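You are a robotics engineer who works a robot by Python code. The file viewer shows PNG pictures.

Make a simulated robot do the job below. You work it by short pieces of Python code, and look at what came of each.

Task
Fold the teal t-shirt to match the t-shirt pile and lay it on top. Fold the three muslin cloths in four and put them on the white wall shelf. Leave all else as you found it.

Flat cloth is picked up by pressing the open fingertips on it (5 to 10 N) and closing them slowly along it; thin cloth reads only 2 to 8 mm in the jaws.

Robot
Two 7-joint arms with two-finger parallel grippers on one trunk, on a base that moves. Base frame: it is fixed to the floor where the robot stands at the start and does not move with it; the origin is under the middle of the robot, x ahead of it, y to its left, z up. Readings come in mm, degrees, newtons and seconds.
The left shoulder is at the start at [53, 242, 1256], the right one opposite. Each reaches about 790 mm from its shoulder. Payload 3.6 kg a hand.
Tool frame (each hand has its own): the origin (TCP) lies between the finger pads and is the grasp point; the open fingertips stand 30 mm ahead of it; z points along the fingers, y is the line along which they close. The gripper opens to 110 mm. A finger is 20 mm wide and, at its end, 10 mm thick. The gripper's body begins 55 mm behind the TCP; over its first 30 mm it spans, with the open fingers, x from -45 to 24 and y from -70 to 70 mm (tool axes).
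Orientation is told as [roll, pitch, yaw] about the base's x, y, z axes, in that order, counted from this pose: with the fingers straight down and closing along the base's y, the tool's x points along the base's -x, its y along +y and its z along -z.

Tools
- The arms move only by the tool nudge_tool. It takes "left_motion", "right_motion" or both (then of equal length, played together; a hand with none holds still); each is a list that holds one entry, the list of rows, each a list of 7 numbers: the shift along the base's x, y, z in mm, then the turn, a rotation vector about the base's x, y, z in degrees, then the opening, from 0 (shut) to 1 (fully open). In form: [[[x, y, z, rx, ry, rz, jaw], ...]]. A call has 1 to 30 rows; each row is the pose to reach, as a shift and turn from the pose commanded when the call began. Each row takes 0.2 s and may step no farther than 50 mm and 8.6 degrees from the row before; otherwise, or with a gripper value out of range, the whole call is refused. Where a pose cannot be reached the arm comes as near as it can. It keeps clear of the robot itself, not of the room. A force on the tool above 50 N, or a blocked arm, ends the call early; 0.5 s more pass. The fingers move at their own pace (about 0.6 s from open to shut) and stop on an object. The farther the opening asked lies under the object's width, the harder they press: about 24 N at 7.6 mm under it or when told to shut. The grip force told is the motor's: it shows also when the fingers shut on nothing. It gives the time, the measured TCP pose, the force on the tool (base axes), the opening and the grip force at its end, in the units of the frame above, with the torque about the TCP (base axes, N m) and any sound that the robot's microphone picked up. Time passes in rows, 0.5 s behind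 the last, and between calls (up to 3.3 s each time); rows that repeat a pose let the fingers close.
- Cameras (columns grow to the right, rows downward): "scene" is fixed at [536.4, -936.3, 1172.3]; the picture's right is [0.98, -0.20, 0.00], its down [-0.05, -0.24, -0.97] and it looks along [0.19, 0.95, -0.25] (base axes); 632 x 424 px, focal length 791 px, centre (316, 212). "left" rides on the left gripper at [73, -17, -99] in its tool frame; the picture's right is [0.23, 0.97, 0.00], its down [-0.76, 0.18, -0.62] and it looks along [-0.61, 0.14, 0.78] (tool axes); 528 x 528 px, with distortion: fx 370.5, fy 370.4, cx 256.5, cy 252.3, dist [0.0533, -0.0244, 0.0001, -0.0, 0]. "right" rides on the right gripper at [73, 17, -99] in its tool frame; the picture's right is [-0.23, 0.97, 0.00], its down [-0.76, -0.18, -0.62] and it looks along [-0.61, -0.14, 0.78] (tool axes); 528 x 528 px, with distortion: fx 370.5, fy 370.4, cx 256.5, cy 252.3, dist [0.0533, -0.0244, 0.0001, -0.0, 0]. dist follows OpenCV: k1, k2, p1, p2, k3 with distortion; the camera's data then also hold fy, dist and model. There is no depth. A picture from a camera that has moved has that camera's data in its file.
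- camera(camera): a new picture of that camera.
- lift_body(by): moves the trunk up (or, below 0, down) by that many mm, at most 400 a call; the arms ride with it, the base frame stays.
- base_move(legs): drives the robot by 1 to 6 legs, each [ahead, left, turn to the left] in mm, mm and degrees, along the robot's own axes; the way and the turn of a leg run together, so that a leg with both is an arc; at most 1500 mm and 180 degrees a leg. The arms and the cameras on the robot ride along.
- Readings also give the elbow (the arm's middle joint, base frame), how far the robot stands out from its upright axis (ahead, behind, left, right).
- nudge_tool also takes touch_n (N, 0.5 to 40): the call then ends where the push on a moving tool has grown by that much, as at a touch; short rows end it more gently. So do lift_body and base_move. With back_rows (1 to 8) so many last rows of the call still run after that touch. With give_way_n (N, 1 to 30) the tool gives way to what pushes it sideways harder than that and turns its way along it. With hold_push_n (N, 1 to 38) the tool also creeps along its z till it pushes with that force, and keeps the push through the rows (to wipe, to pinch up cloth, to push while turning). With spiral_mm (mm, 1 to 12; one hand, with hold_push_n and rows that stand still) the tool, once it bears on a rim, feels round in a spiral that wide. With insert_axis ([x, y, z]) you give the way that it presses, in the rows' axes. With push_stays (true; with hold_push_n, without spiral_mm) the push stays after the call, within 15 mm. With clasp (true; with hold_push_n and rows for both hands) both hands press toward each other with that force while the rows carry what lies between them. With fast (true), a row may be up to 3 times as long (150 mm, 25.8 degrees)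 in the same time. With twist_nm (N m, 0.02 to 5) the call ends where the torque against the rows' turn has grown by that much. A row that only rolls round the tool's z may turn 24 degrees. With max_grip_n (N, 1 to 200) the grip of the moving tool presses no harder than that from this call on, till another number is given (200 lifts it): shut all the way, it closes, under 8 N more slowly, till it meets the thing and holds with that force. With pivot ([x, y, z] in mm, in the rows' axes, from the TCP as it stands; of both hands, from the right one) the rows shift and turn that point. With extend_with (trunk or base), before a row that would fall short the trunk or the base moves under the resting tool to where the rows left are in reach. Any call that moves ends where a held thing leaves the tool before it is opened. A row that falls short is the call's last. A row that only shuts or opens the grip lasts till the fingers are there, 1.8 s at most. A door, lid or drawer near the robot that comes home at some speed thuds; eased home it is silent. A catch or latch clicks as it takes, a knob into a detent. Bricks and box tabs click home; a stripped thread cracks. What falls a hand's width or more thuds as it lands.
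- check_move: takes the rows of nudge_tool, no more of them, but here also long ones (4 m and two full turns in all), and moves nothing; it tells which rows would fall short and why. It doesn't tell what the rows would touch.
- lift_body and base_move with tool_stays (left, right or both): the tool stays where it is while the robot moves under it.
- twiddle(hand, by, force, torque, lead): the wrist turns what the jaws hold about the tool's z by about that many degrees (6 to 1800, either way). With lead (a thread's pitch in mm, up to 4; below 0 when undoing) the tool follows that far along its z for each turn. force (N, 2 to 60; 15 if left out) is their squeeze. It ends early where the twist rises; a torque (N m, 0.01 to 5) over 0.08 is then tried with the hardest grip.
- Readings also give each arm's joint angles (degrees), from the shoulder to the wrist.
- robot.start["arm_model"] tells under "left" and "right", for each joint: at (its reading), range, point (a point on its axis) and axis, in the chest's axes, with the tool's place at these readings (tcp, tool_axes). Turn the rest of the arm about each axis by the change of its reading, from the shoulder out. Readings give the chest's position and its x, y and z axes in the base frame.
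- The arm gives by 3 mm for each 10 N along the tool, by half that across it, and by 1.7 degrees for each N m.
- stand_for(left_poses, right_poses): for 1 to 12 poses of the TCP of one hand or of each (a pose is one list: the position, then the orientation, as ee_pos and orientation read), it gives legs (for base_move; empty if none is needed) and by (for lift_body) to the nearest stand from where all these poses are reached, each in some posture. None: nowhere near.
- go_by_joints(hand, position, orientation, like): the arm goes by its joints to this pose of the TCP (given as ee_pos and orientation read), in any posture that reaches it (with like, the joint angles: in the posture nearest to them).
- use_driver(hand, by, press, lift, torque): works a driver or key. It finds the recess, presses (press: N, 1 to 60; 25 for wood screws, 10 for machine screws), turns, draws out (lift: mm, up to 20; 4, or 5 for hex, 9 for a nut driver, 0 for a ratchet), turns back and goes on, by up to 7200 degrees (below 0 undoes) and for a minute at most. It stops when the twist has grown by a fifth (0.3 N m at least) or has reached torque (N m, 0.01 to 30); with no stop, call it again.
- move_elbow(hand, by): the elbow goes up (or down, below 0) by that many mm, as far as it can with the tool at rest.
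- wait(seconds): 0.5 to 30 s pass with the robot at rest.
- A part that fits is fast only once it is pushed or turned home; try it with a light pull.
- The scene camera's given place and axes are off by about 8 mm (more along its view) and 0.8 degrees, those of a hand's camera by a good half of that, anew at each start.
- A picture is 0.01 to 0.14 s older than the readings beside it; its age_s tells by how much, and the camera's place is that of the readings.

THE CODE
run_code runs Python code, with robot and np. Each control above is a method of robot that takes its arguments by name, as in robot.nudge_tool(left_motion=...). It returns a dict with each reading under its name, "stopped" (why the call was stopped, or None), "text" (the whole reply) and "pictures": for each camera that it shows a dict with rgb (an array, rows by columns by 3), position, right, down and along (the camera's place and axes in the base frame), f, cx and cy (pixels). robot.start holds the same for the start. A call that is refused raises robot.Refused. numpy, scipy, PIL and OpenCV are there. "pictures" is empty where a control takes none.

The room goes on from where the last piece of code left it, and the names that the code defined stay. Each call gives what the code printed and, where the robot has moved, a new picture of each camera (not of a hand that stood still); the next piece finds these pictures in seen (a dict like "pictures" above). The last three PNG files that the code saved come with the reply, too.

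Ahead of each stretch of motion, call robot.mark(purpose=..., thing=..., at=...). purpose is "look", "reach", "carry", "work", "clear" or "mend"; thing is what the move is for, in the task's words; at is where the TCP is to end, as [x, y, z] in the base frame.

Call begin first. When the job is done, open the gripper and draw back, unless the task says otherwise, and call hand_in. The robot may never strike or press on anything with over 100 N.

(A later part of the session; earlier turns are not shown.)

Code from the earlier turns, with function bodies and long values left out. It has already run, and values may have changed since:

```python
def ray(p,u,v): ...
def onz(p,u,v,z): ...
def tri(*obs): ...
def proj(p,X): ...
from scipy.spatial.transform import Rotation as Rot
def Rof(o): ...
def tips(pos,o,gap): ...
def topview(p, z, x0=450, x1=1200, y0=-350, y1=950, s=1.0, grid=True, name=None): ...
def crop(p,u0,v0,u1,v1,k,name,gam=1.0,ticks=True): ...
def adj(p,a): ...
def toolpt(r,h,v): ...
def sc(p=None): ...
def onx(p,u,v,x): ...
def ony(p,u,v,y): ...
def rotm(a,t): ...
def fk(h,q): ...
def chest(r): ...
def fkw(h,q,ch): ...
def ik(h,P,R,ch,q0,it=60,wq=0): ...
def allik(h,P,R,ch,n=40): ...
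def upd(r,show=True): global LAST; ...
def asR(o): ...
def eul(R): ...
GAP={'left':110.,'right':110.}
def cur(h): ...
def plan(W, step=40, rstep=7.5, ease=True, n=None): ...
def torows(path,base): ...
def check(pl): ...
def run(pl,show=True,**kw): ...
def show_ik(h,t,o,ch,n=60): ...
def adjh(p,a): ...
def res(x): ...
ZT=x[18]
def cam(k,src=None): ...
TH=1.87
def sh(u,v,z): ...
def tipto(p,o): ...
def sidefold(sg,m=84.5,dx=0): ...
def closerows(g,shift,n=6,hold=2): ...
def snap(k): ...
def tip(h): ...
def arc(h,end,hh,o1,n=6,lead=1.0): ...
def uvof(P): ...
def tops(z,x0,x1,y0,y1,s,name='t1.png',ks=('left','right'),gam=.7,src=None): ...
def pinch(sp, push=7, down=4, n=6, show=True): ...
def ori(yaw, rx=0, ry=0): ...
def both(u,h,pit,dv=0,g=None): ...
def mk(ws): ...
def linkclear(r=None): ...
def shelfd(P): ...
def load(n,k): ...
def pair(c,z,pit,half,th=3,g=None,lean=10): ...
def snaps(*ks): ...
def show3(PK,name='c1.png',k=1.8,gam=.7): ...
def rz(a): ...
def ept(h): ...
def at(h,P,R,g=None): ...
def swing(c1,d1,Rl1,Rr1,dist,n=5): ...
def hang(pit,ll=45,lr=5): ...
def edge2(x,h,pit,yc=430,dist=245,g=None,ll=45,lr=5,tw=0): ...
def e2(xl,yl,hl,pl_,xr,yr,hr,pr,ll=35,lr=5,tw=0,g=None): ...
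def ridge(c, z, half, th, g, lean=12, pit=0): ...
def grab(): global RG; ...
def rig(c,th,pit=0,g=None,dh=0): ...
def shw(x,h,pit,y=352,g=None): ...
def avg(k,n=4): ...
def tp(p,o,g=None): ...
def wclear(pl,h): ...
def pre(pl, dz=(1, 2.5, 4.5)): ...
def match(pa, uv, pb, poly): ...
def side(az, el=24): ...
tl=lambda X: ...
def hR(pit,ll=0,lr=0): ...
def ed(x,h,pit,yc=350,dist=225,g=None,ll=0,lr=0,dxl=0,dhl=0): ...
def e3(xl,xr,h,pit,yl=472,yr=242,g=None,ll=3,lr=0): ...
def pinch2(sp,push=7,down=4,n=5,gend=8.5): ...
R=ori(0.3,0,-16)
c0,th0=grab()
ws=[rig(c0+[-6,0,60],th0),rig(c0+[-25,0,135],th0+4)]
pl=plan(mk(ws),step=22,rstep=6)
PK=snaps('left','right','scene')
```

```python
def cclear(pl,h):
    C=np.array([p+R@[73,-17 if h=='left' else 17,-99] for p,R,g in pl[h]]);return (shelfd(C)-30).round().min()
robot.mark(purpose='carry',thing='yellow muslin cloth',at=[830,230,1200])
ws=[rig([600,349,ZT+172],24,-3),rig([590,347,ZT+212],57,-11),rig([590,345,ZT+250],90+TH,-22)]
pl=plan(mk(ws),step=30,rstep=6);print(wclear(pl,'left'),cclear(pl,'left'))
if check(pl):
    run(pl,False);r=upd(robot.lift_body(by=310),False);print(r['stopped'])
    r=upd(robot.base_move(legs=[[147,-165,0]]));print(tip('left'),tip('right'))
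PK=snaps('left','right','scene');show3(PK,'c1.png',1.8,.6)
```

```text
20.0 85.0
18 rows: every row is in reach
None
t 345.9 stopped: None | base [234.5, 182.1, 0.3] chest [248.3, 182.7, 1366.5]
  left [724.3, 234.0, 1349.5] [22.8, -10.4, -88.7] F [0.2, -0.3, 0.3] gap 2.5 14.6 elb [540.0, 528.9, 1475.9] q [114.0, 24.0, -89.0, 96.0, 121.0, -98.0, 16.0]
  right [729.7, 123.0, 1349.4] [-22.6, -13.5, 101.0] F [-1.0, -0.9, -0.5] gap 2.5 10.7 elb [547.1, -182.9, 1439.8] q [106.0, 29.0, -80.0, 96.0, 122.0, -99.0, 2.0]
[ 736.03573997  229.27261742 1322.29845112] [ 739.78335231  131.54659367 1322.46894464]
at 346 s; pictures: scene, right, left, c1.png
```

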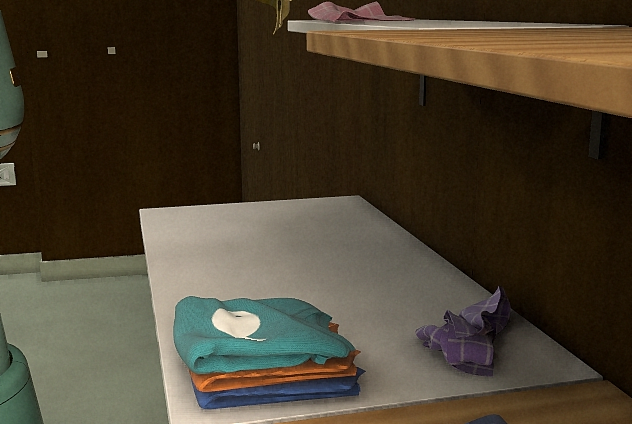

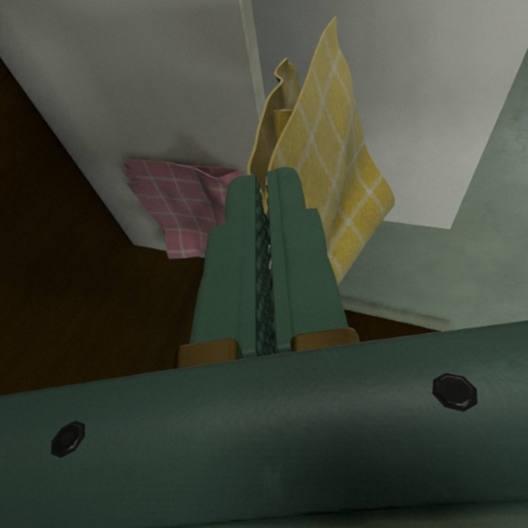

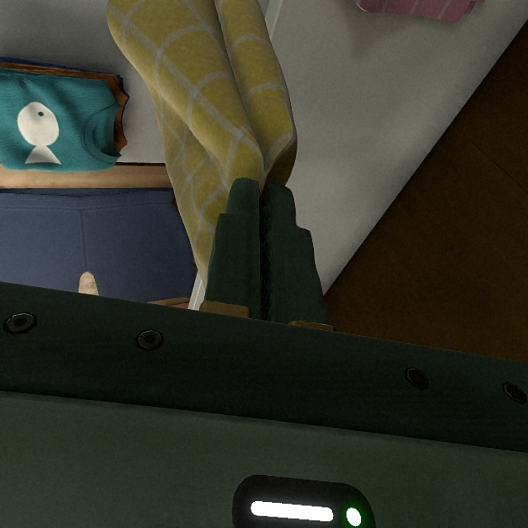

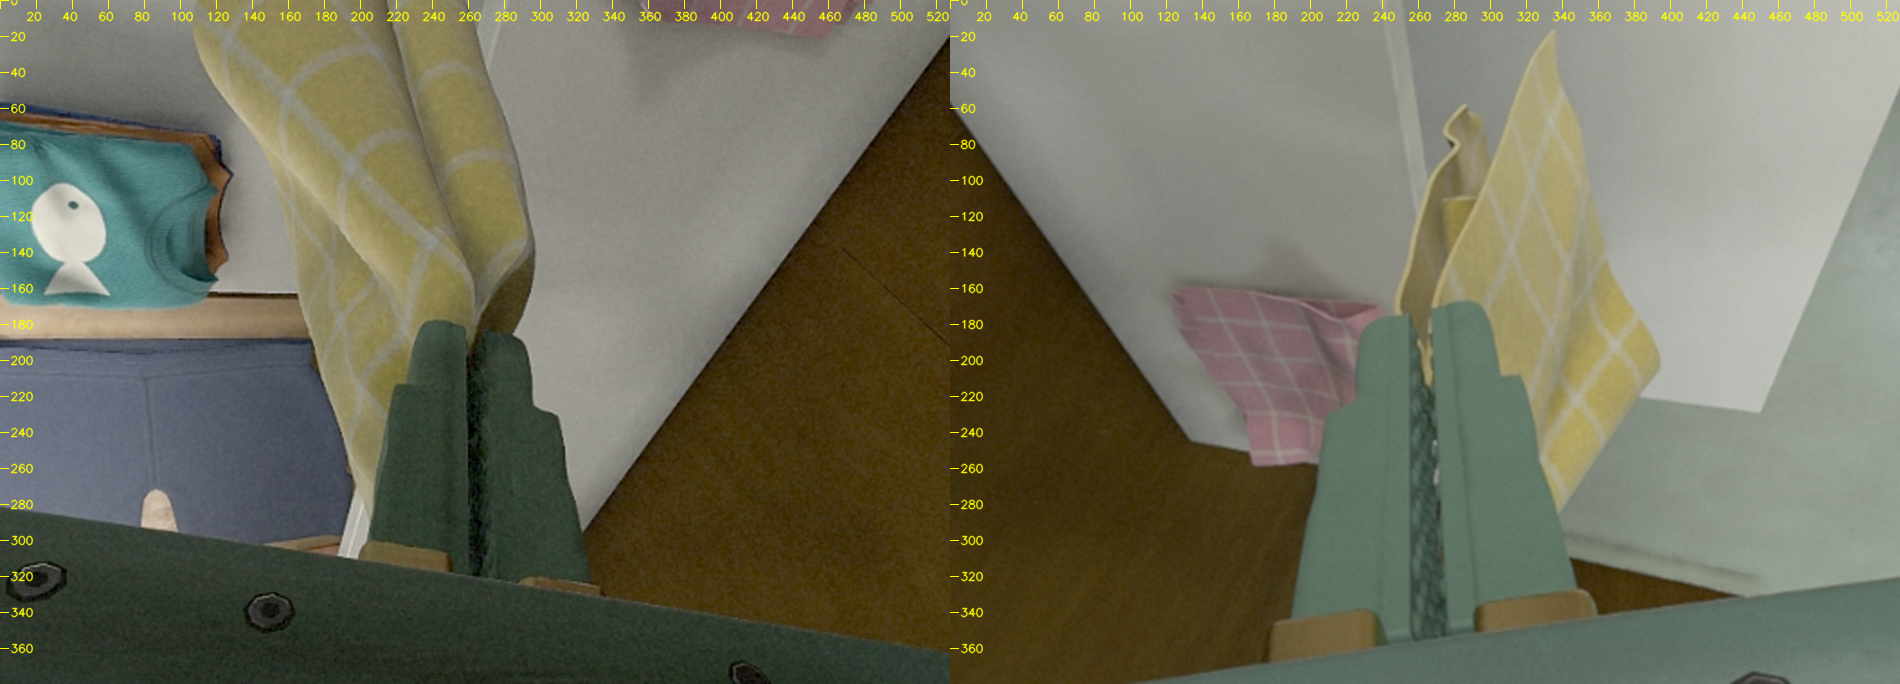

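```python
PK={k:avg(k,3) for k in('left','right','scene')}
crop(PK['scene'],240,0,320,50,12,'s1.png',.6);crop(PK['right'],220,0,420,290,4,'c1.png',.9)
def rigt(apex,tilt,pit,th=90+TH):
    Q=rz(th-90)@Rot.from_euler('y',pit,degrees=True).as_matrix()@Rot.from_euler('x',tilt,degrees=True).as_matrix()@rz(90)
    a,b=Q@RG['Rl'],Q@RG['Rr'];apex=np.array(apex,float);d=Q@[2*RG['half'],0,0]
    return (tipto(apex,a),a,None),(tipto(apex-d,b),b,None)
for ap,t,pt in[([720,260,1350],55,-15),([720,300,1350],55,-15),([700,300,1340],60,-10),([720,260,1350],50,-22)]:
    w=rigt(ap,t,pt);print(ap,t,pt,w[1][0].round(),w[0][1][:,2].round(2),end=' ');check(plan(mk([w]),step=25,rstep=6))
```

```text
[720, 260, 1350] 55 -15 [ 741.  176. 1282.] [ 0.18  0.71 -0.68] 11 rows: every row is in reach
[720, 300, 1350] 55 -15 [ 741.  216. 1282.] [ 0.18  0.71 -0.68] 11 rows: every row is in reach
[700, 300, 1340] 60 -10 [ 716.  223. 1264.] [ 0.1   0.77 -0.63] 12 rows: left hand would fall short: row 12 (row 12: joint 5 at its end (1 is at the shoulder); short by 4.0 mm and 4.0 degrees; the last pose is in reach with the trunk moved by -100.0 mm; with extend_with the robot looks for a place from which the rows are in reach)
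[720, 260, 1350] 50 -22 [ 747.  171. 1292.] [ 0.28  0.65 -0.7 ] 10 rows: every row is in reach
at 346 s; pictures: scene, s1.png, c1.png
```

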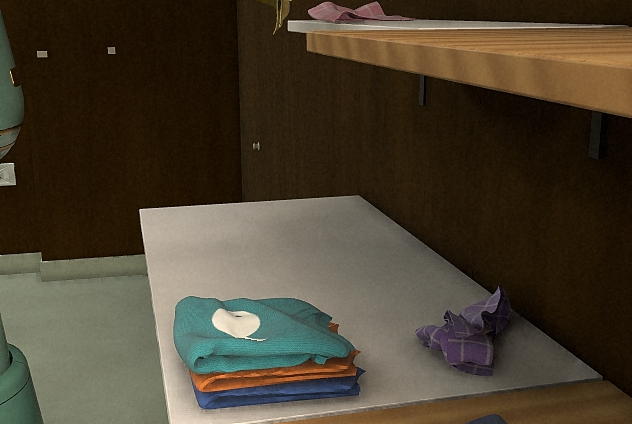

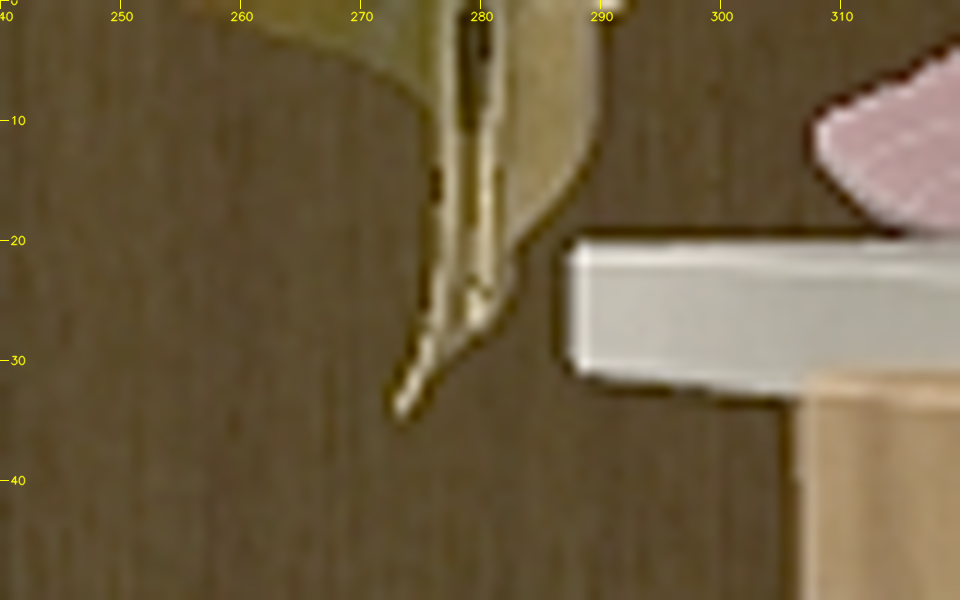

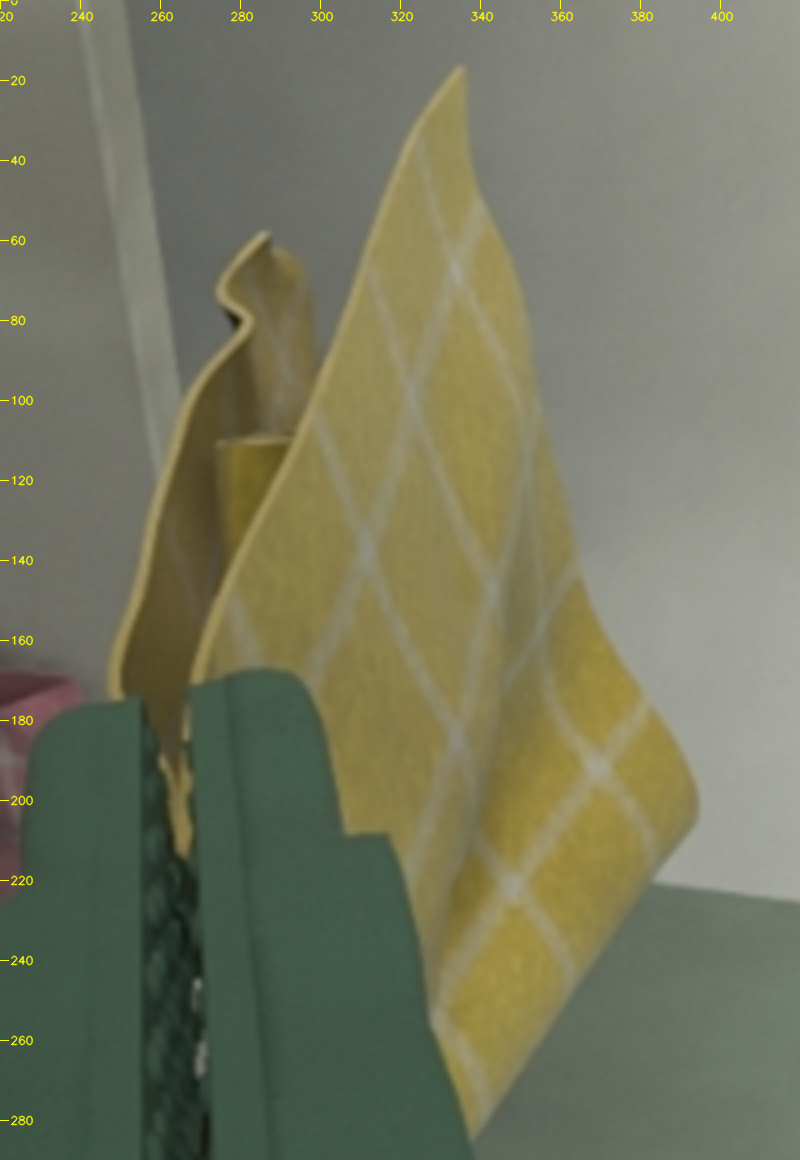

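```python
robot.mark(purpose='mend',thing='yellow muslin cloth',at=[730,170,1285])
pl=plan(mk([rigt([715,255,1350],56,-12)]),step=25,rstep=6)
if check(pl): run(pl)
PK=snaps('left','right','scene');show3(PK,'c1.png',1.8,.6)
crop(PK['scene'],220,0,320,50,12,'s1.png',.6);
```

```text
11 rows: left hand would fall short: row 11 (row 11: joint 5 at its end (1 is at the shoulder); short by 3.0 mm and 5.0 degrees; the last pose is in reach with the trunk moved by 200.0 mm; with extend_with the robot looks for a place from which the rows are in reach)
at 346 s; pictures: scene, c1.png, s1.png
```

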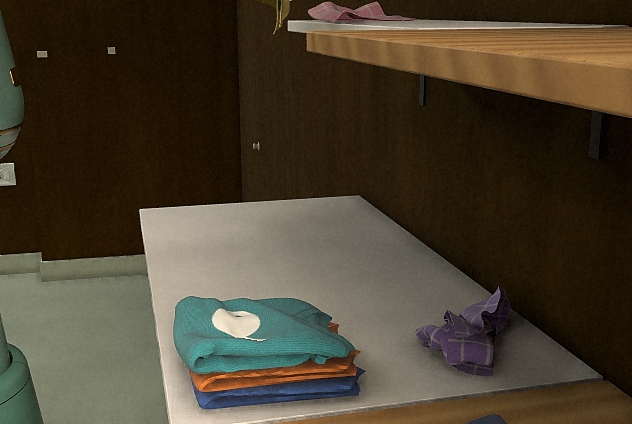

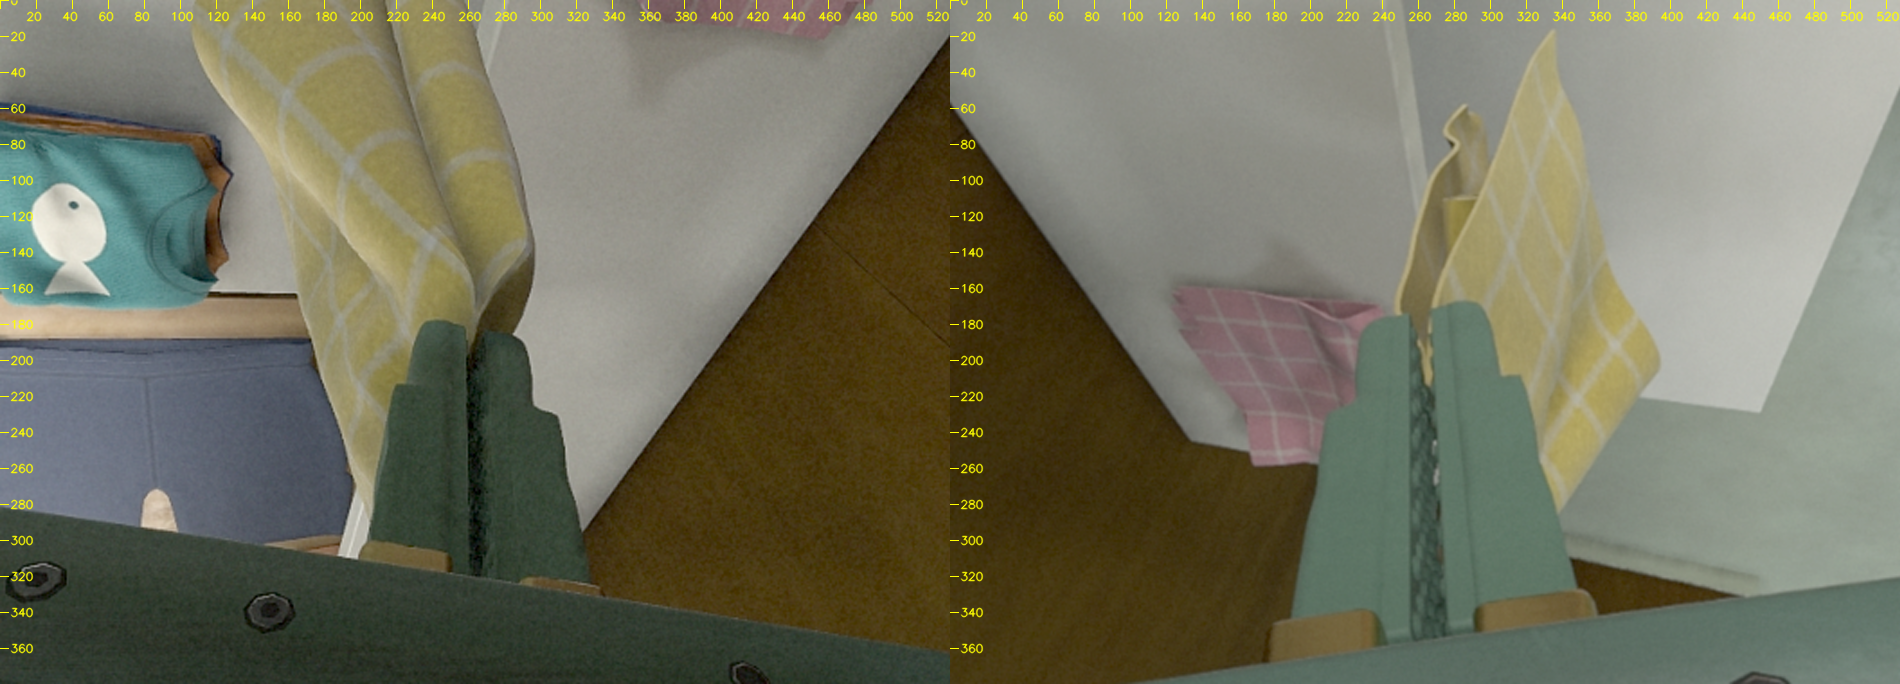

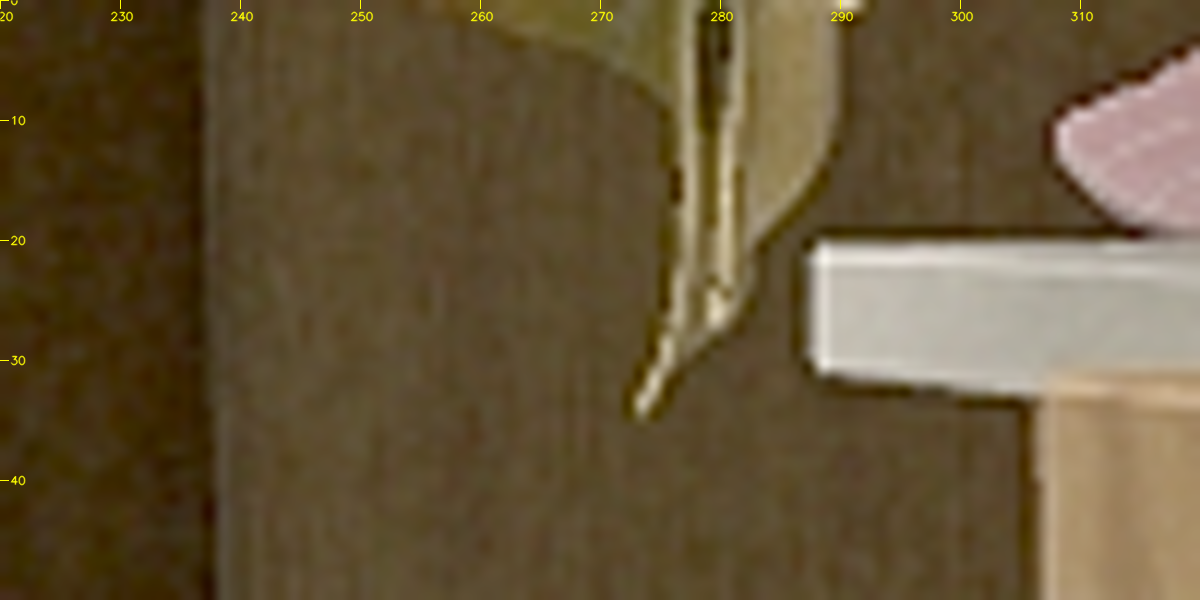

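```python
AP=[718,258,1350]
w=(rigt(AP,50,-16)[0],rigt(AP,60,-16)[1])
pl=plan(mk([w]),step=25,rstep=6)
if check(pl): run(pl)
PK=snaps('left','right','scene');show3(PK,'c1.png',1.8,.6)
crop(PK['scene'],220,0,320,50,12,'s1.png',.6);
```

```text
12 rows: every row is in reach
t 349.1 stopped: None | base [234.4, 182.2, 0.3] chest [247.8, 183.1, 1366.6]
  left [711.2, 239.1, 1372.5] [23.9, 36.8, -71.2] F [-1.4, 1.2, -0.3] gap 2.5 14.1 elb [509.1, 353.4, 1549.0] q [132.0, -9.0, -121.0, 68.0, 161.0, -136.0, 30.0]
  right [741.4, 181.3, 1276.5] [-53.6, -66.2, 144.7] F [-1.7, -0.6, 1.1] gap 2.5 11.5 elb [526.1, -181.1, 1235.1] q [61.0, 28.0, -50.0, 88.0, 132.0, -64.0, -54.0]
  >> ["left joints allow a turn about the tool's z of: [220.0, -150.0]", "right joints allow a turn about the tool's z of: [250.0, -130.0]"]
at 350 s; pictures: scene, right, left, c1.png, s1.png
```

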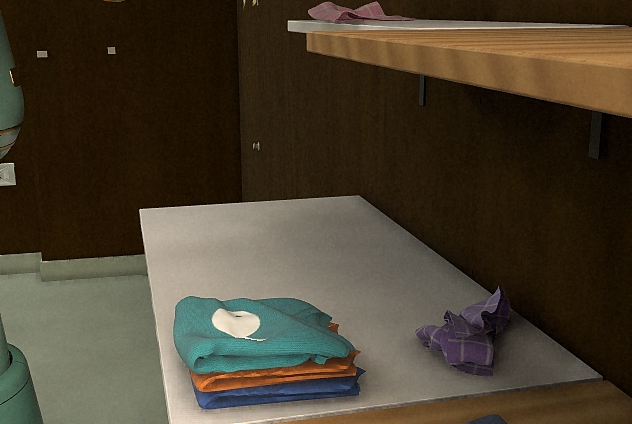

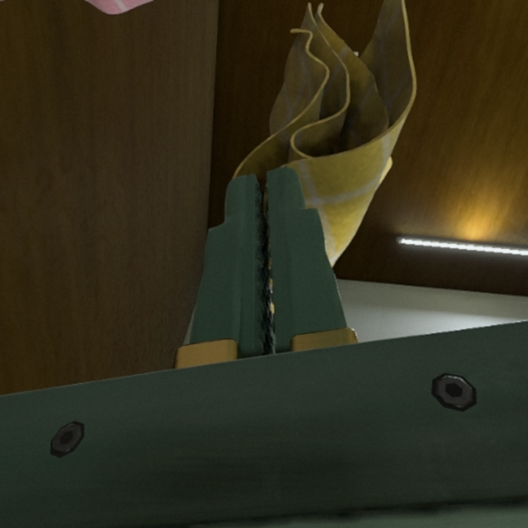

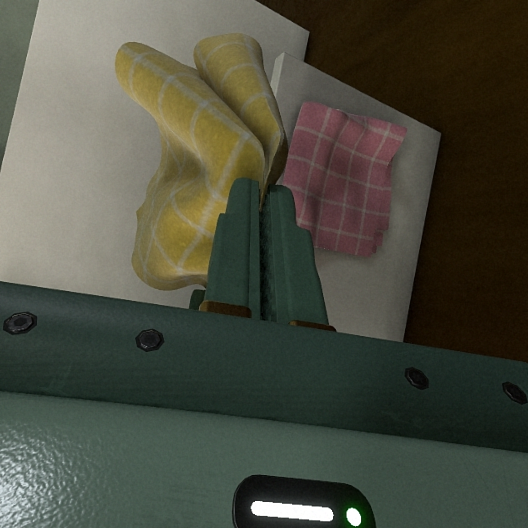

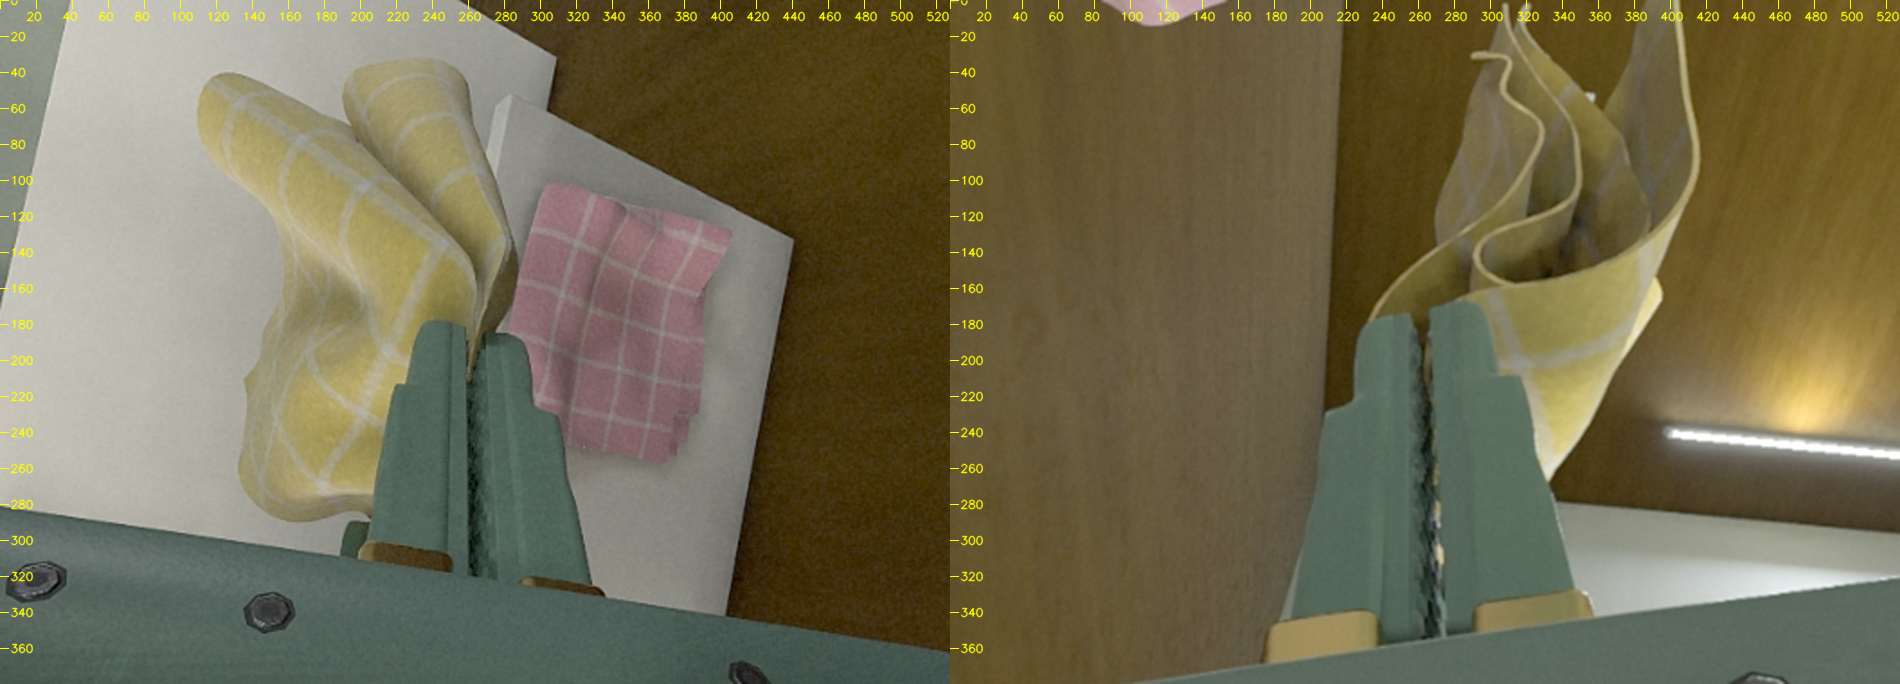

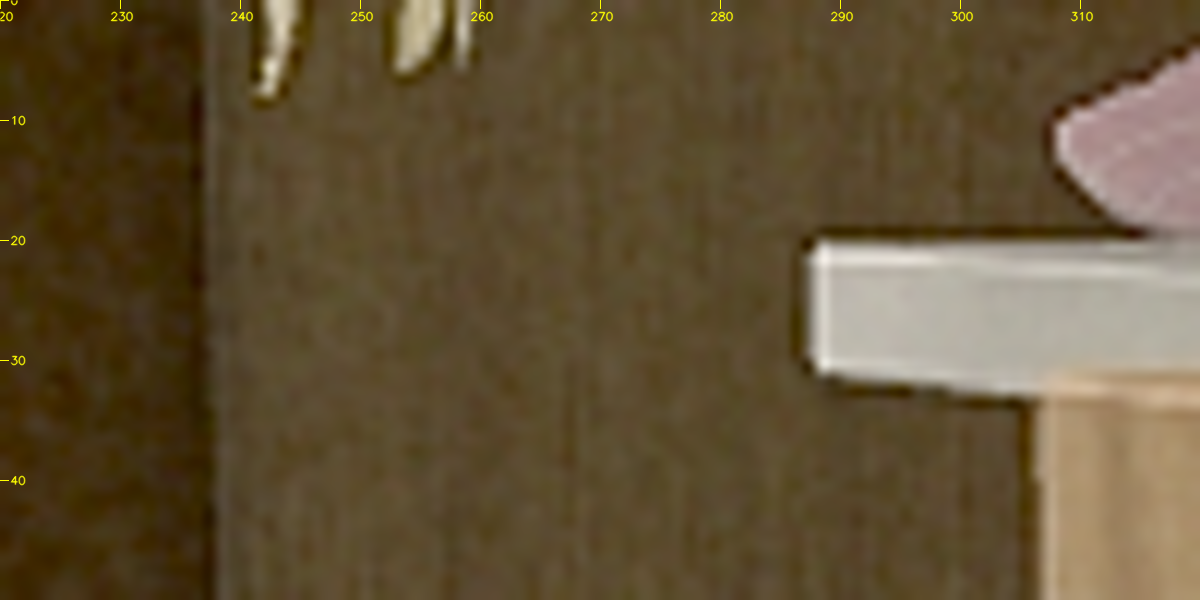

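```python
PK={k:avg(k,3) for k in('left','right','scene')}
crop(PK['right'],200,0,440,280,4.5,'c1.png',.7);crop(PK['left'],90,20,310,310,4,'c2.png',.7)
def intool(h,p,uv,xs=(0,10,20,30)):
    o,d=ray(p,*uv);R=cur(h)[1];o=R.T@(o-tip(h));d=R.T@d
    return [(o+d*(x-o[0])/d[0]).round().tolist() for x in xs]
for uv in[(291,143),(234,175),(300,160),(350,100),(380,135)]:print(uv,intool('right',PK['right'],uv))
print('apex in right tool',cur('right')[1].T@(tip('left')-tip('right')),'gravity',cur('right')[1].T@[0,0,-1])
```

```text
(291, 143) [[0.0, 12.0, 44.0], [10.0, 13.0, 20.0], [20.0, 13.0, -3.0], [30.0, 13.0, -27.0]]
(234, 175) [[0.0, -13.0, 24.0], [10.0, -9.0, 3.0], [20.0, -5.0, -18.0], [30.0, -1.0, -38.0]]
(300, 160) [[0.0, 15.0, 25.0], [10.0, 15.0, 4.0], [20.0, 15.0, -17.0], [30.0, 15.0, -38.0]]
(350, 100) [[0.0, 45.0, 82.0], [10.0, 41.0, 53.0], [20.0, 36.0, 23.0], [30.0, 32.0, -6.0]]
(380, 135) [[0.0, 49.0, 33.0], [10.0, 44.0, 11.0], [20.0, 39.0, -11.0], [30.0, 33.0, -33.0]]
apex in right tool [-93.66112503  -5.94357975  26.74517801] gravity [0.91495967 0.32481111 0.2394714 ]
at 350 s; pictures: c1.png, c2.png
```

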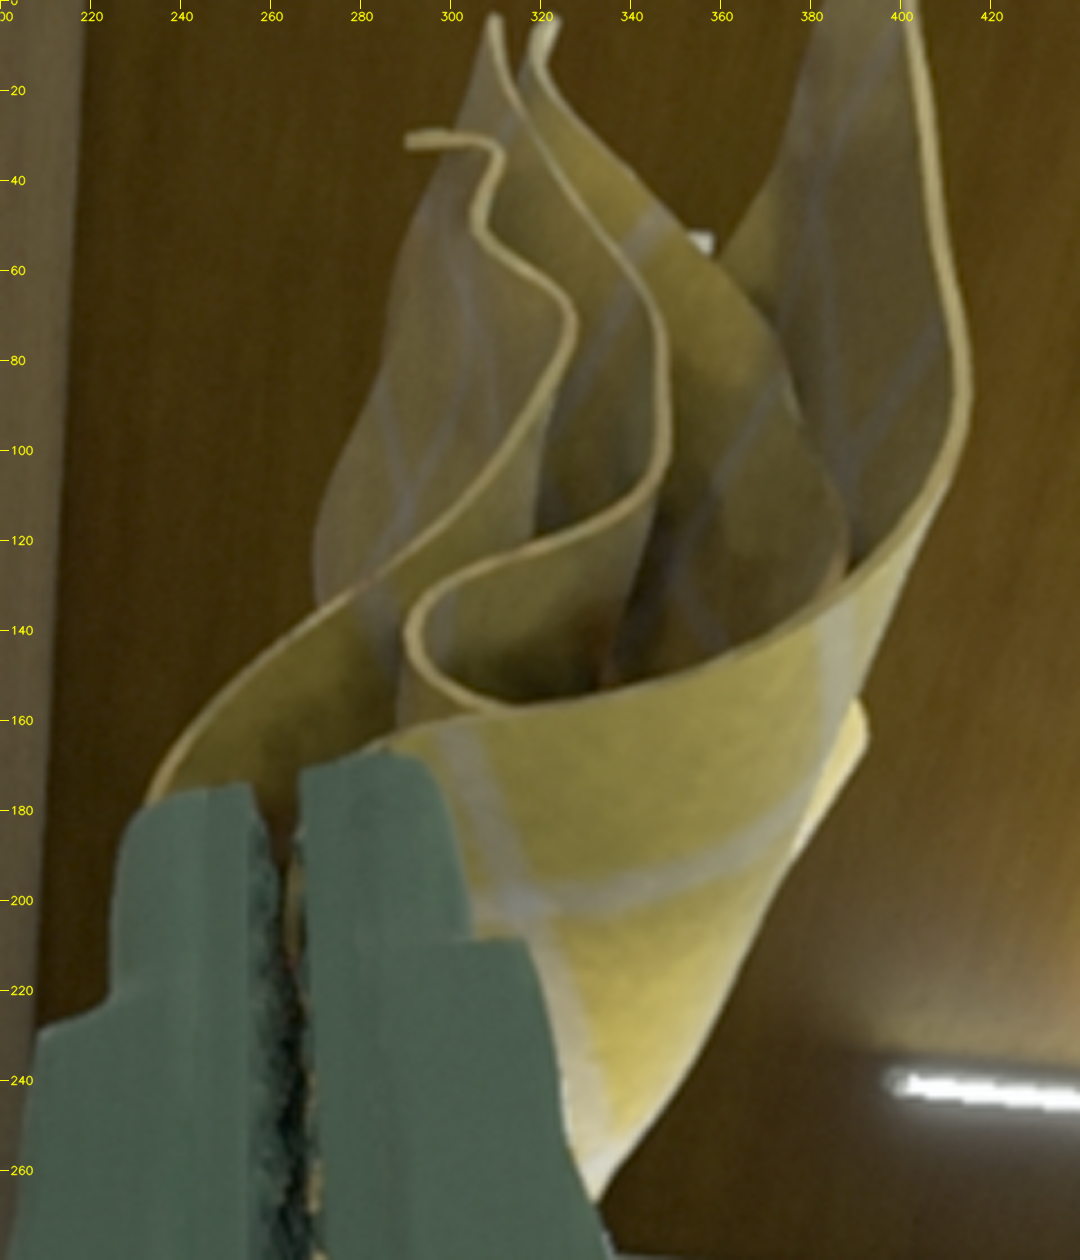

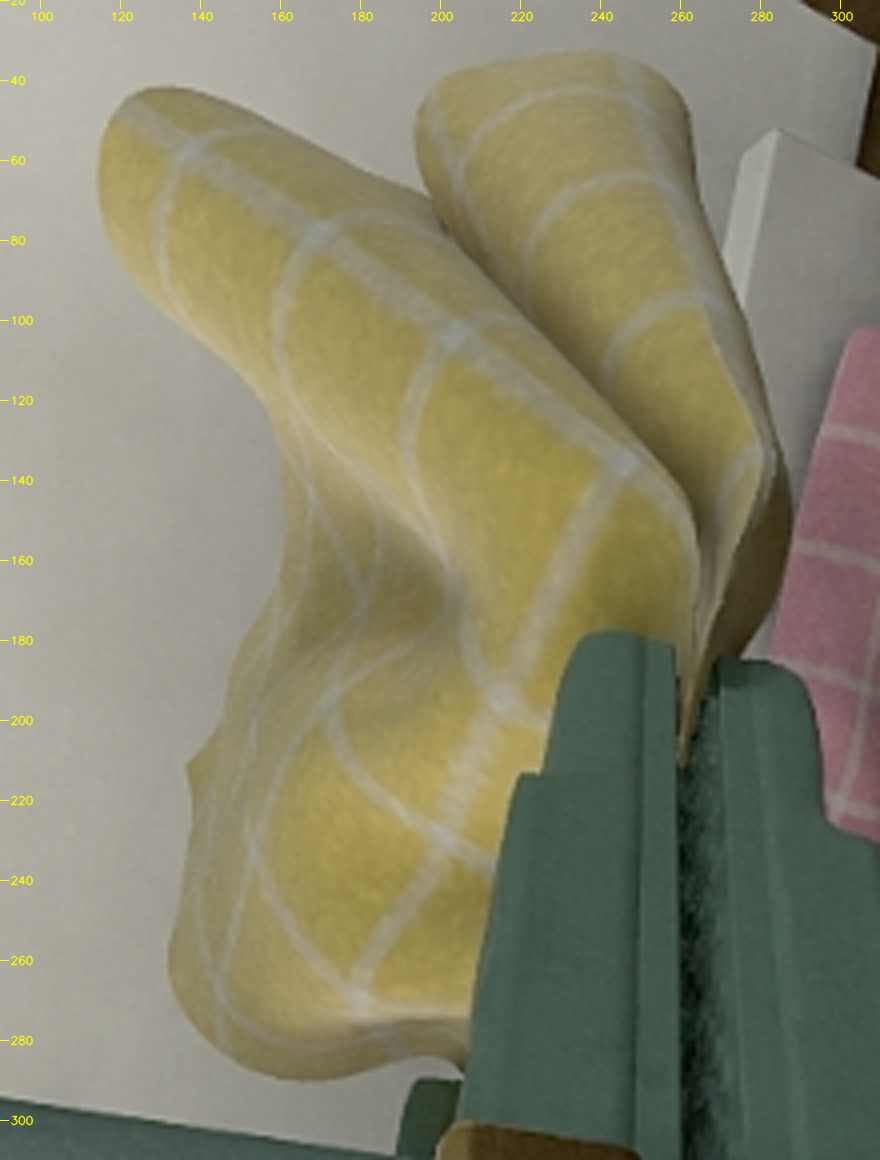

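```python
p,R,_=cur('right')
run({'right':[(p,R,16),(p+R@[0,2,-1],R,32),(p+R@[0,4,-2],R,46)]})
r=robot.wait(seconds=1.5)
PK={k:avg(k,2) for k in('left','right','scene')}
crop(PK['right'],160,0,460,340,3.5,'c1.png',.7);crop(PK['left'],90,20,340,330,3.6,'c2.png',.7)
```

```text
t 350.9 stopped: None | base [234.4, 182.2, 0.3] chest [247.9, 183.1, 1366.5]
  left [711.3, 239.2, 1372.4] [23.9, 36.8, -71.2] F [-1.4, 1.4, -0.6] gap 2.5 14.9 elb [510.1, 353.1, 1548.9] q [132.0, -9.0, -121.0, 68.0, 161.0, -136.0, 30.0]
  right [738.0, 179.3, 1275.6] [-53.4, -66.2, 144.5] F [-1.5, -0.2, 0.9] gap 46.2 0.1 elb [523.9, -184.9, 1233.9] q [61.0, 28.0, -50.0, 89.0, 132.0, -64.0, -54.0]
  >> ["right joints allow a turn about the tool's z of: [250.0, -140.0]"]
at 353 s; pictures: scene, right, c1.png, c2.png
```

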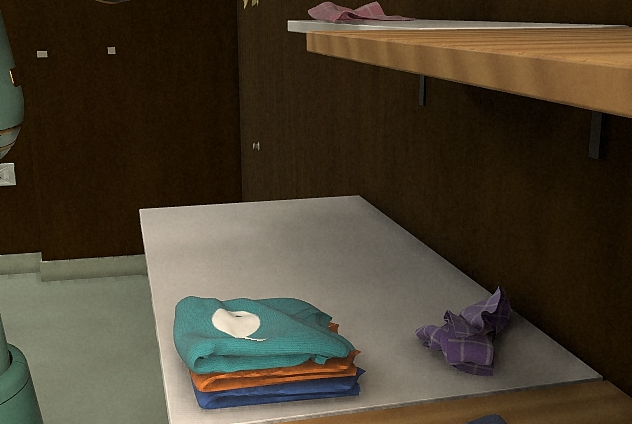

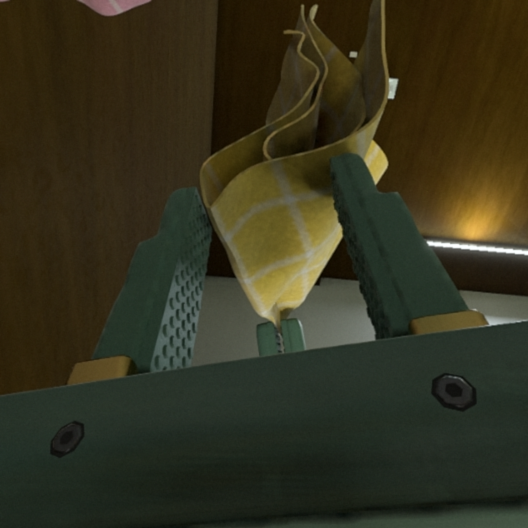

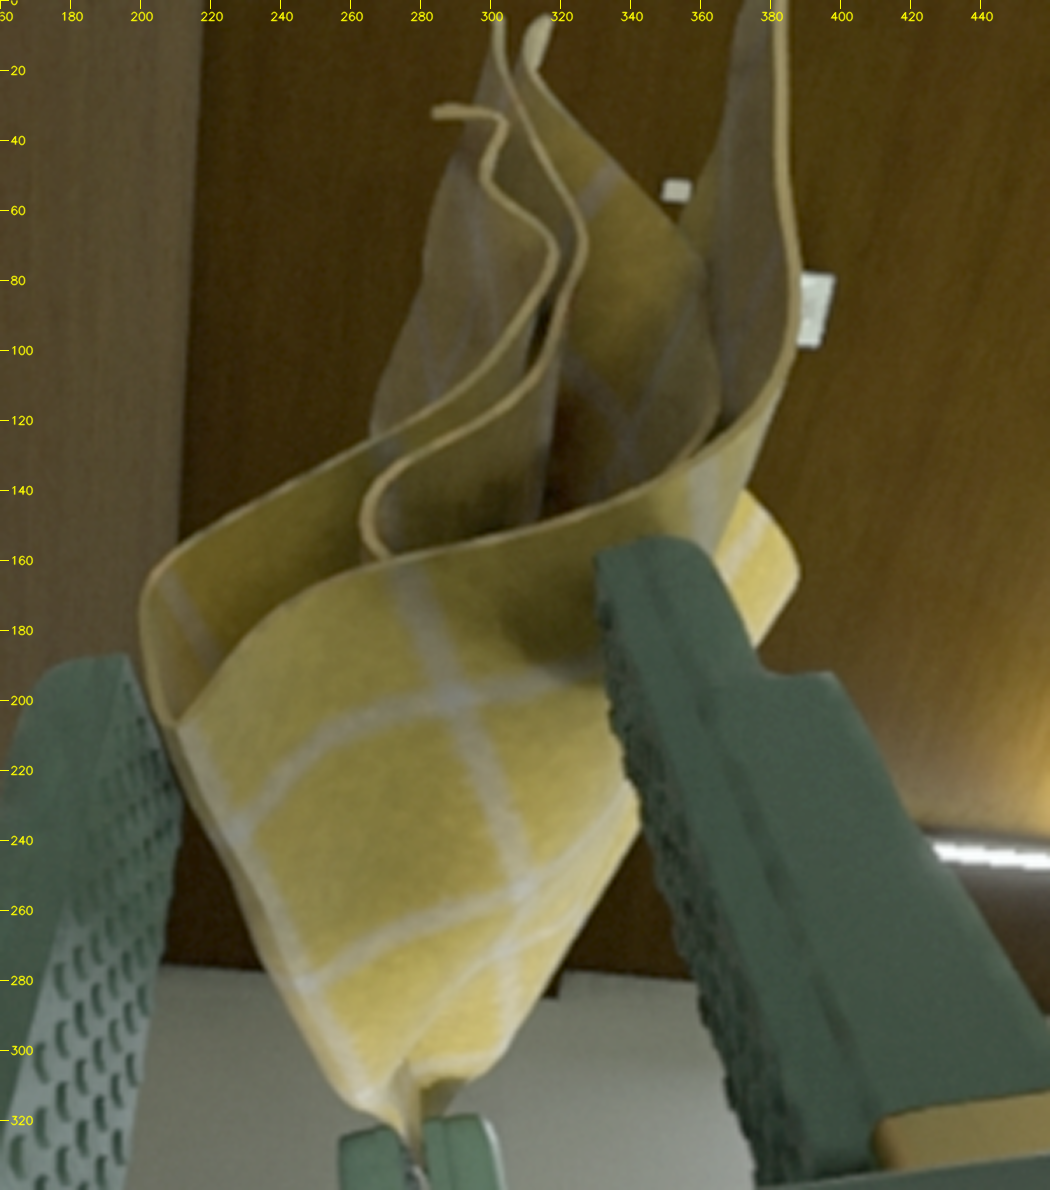

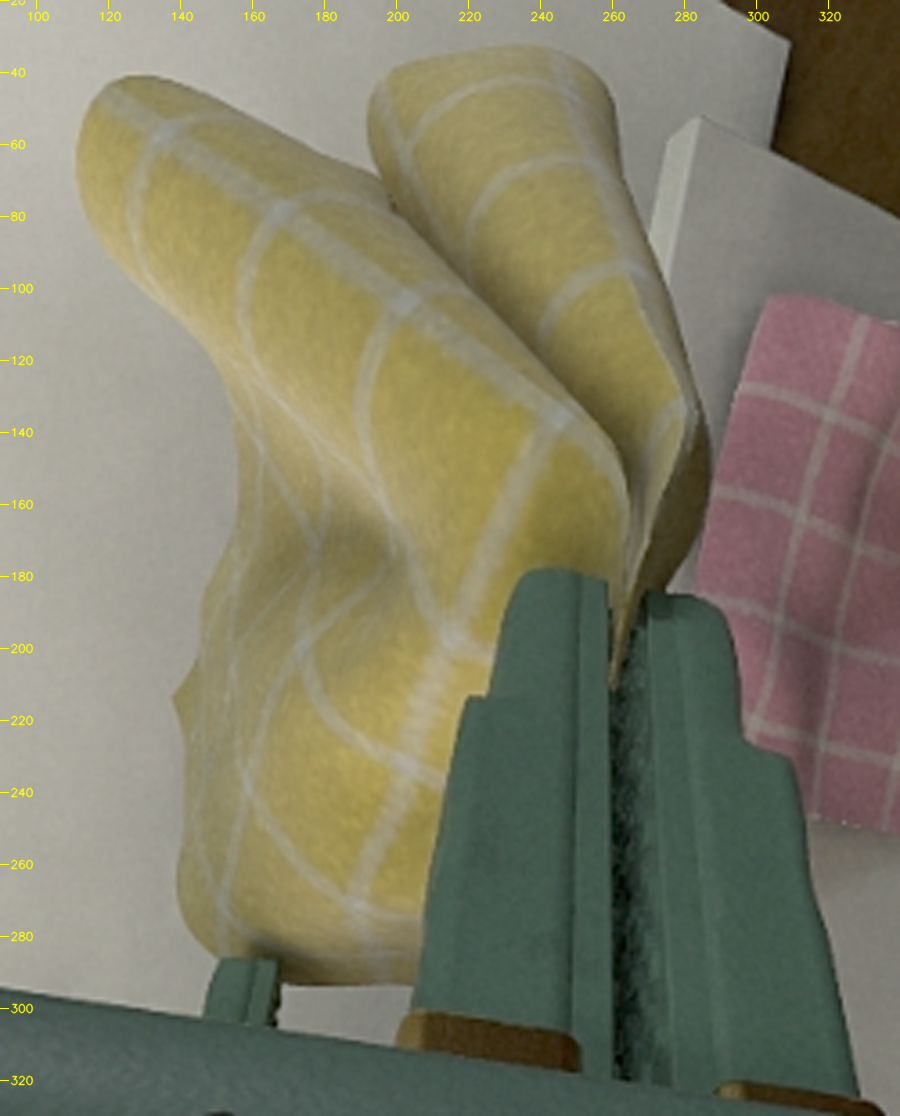

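```python
from scipy.optimize import least_squares
PK={k:avg(k,4) for k in('left','right','scene')}
crop(PK['right'],185,120,385,335,6,'c1.png',.7)
def chain(p,uvs,lens,t0,extra=None):
    rs=[ray(p,*uv) for uv in uvs]
    def f(t):
        X=[o+d*k for (o,d),k in zip(rs,t)]
        return [np.linalg.norm(X[i]-X[j])-l for i,j,l in lens]+(extra(X) if extra else [])
    t=least_squares(f,t0).x;return np.array([o+d*k for (o,d),k in zip(rs,t)]),np.round(f(t),1)
uvs=[(210,207),(228,238),(247,282),(275,160),(289,201),(205,163),(310,255)]
lens=[(0,1,20),(1,2,29.5),(0,2,49.3),(0,3,28.5),(1,4,28.5),(3,4,20),(0,5,28),(4,6,29.5),(2,6,28.5),(3,6,49.3)]
X,res=chain(PK['right'],uvs,lens,[140,155,175,155,170,165,190],lambda X:[.5*(np.linalg.norm(X[0]-tip('left'))-102)])
R=cur('right')[1];print(res);print(((X-tip('right'))@R).round());print(X.round());print(R.round(2))
```

```text
[-0.2 -0.2 -0.4  0.2 -0.2  0.   0.   0.   2.4  0.1  1.1]
[[  4. -19.  -6.]
 [-15. -18.   0.]
 [-44. -17.   4.]
 [ 11.   6.   6.]
 [ -9.   8.   9.]
 [  9. -22.  21.]
 [-38.  13.   9.]]
[[ 757.  203. 1272.]
 [ 751.  213. 1288.]
 [ 741.  224. 1313.]
 [ 736.  211. 1255.]
 [ 728.  219. 1271.]
 [ 763.  229. 1263.]
 [ 714.  225. 1297.]]
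[[ 0.33 -0.94  0.02]
 [-0.23 -0.06  0.97]
 [-0.91 -0.32 -0.24]]
at 353 s; pictures: c1.png
```

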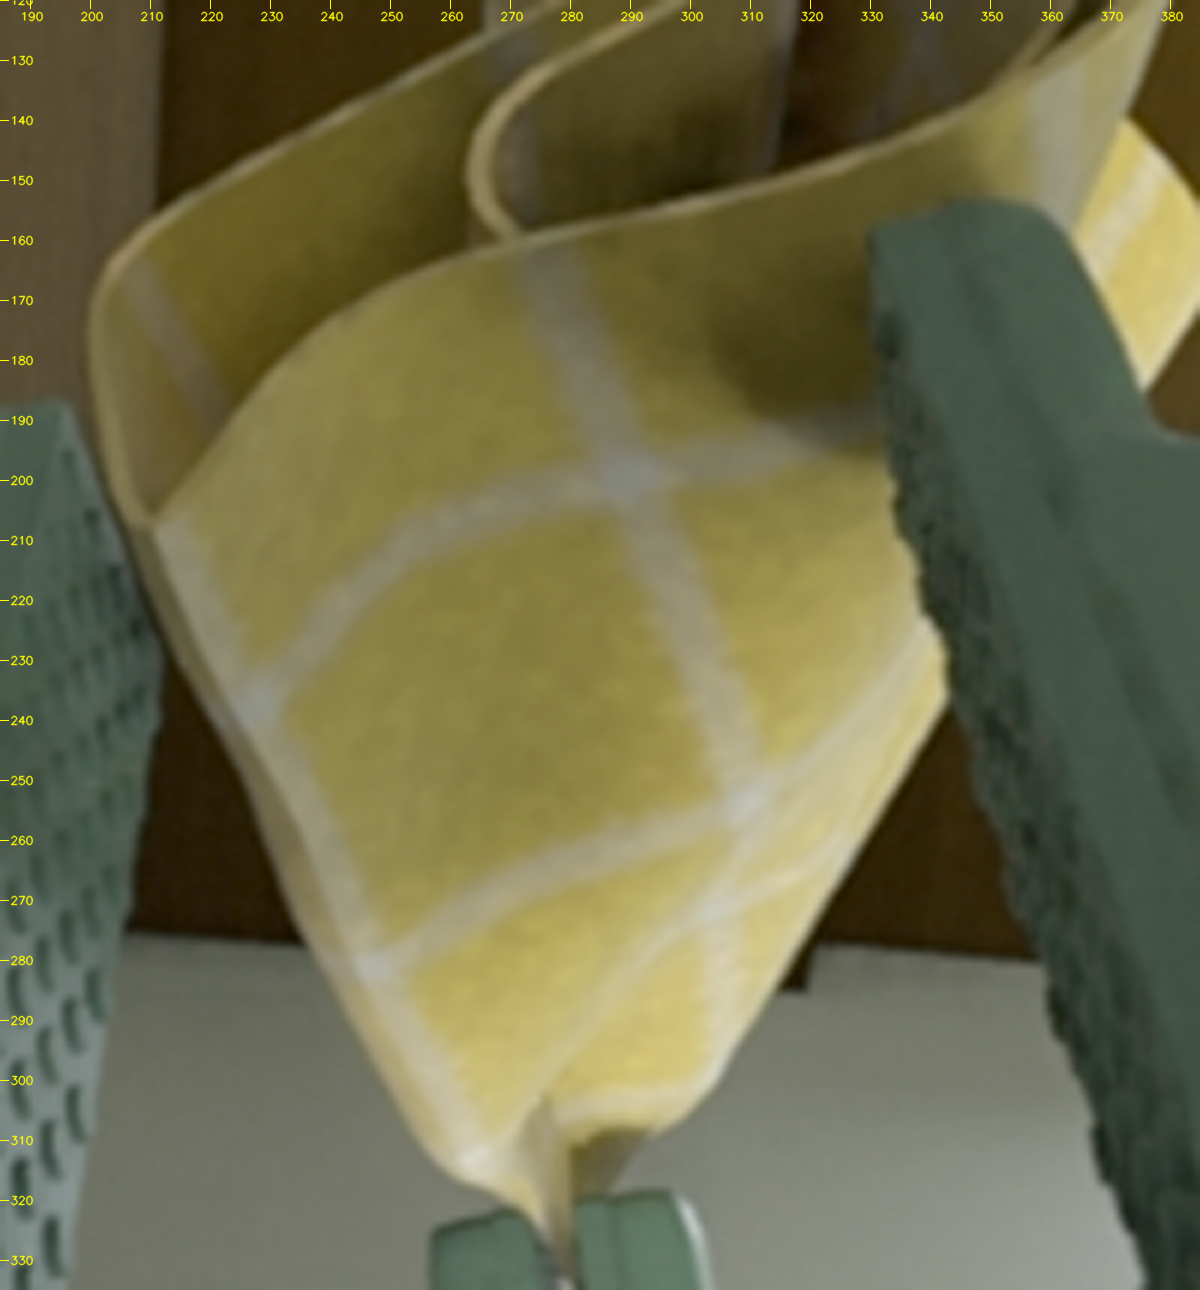

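```python
P0=X[0];u=X[2]-X[0];u/=np.linalg.norm(u)
def nrm(v): v=np.array(v,float);return v/np.linalg.norm(v)
f1=X[3]-P0;f2=X[5]-P0;b=nrm(nrm(f1-u*(f1@u))+nrm(f2-u*(f2@u)))
ph=np.radians(42);z_=b*np.cos(ph)+u*np.sin(ph);x_=b*np.sin(ph)-u*np.cos(ph);Rn=np.c_[x_,np.cross(z_,x_),z_]
ap=tip('left');Z=rz(-30);sh=np.array([-25,0,-15.])
T=lambda P:ap+sh+Z@(np.array(P)-ap)
w=(tp(ap+sh,Z@cur('left')[1]),tp(T(P0+8*z_),Z@Rn,46))
print(w[1][0].round(),(Z@Rn).round(2))
pl=plan(mk([w]),step=14,rstep=4.5);print(wclear(pl,'right'),cclear(pl,'right'))
if check(pl): run(pl)
```

```text
[ 699.  169. 1254.] [[ 0.12 -0.99  0.  ]
 [ 0.15  0.02  0.99]
 [-0.98 -0.11  0.15]]
61.0 53.0
9 rows: every row is in reach
t 354.8 stopped: None | base [234.4, 182.2, 0.3] chest [247.9, 183.1, 1367.2]
  left [677.6, 245.3, 1356.8] [23.8, 37.0, -101.2] F [-1.3, 1.5, -0.9] gap 2.5 14.3 elb [524.9, 438.0, 1542.1] q [127.0, 7.0, -104.0, 99.0, 136.0, -130.0, 21.0]
  right [699.6, 168.4, 1253.6] [-143.0, -79.1, -127.5] F [-1.2, -0.4, 1.7] gap 46.2 0.1 elb [466.9, -177.9, 1155.7] q [40.0, 26.0, -39.0, 93.0, 146.0, -59.0, -64.0]
  >> ["left joints allow a turn about the tool's z of: [210.0, -200.0]", "right joints allow a turn about the tool's z of: [250.0, -140.0]"]
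at 355 s; pictures: scene, right, left
```

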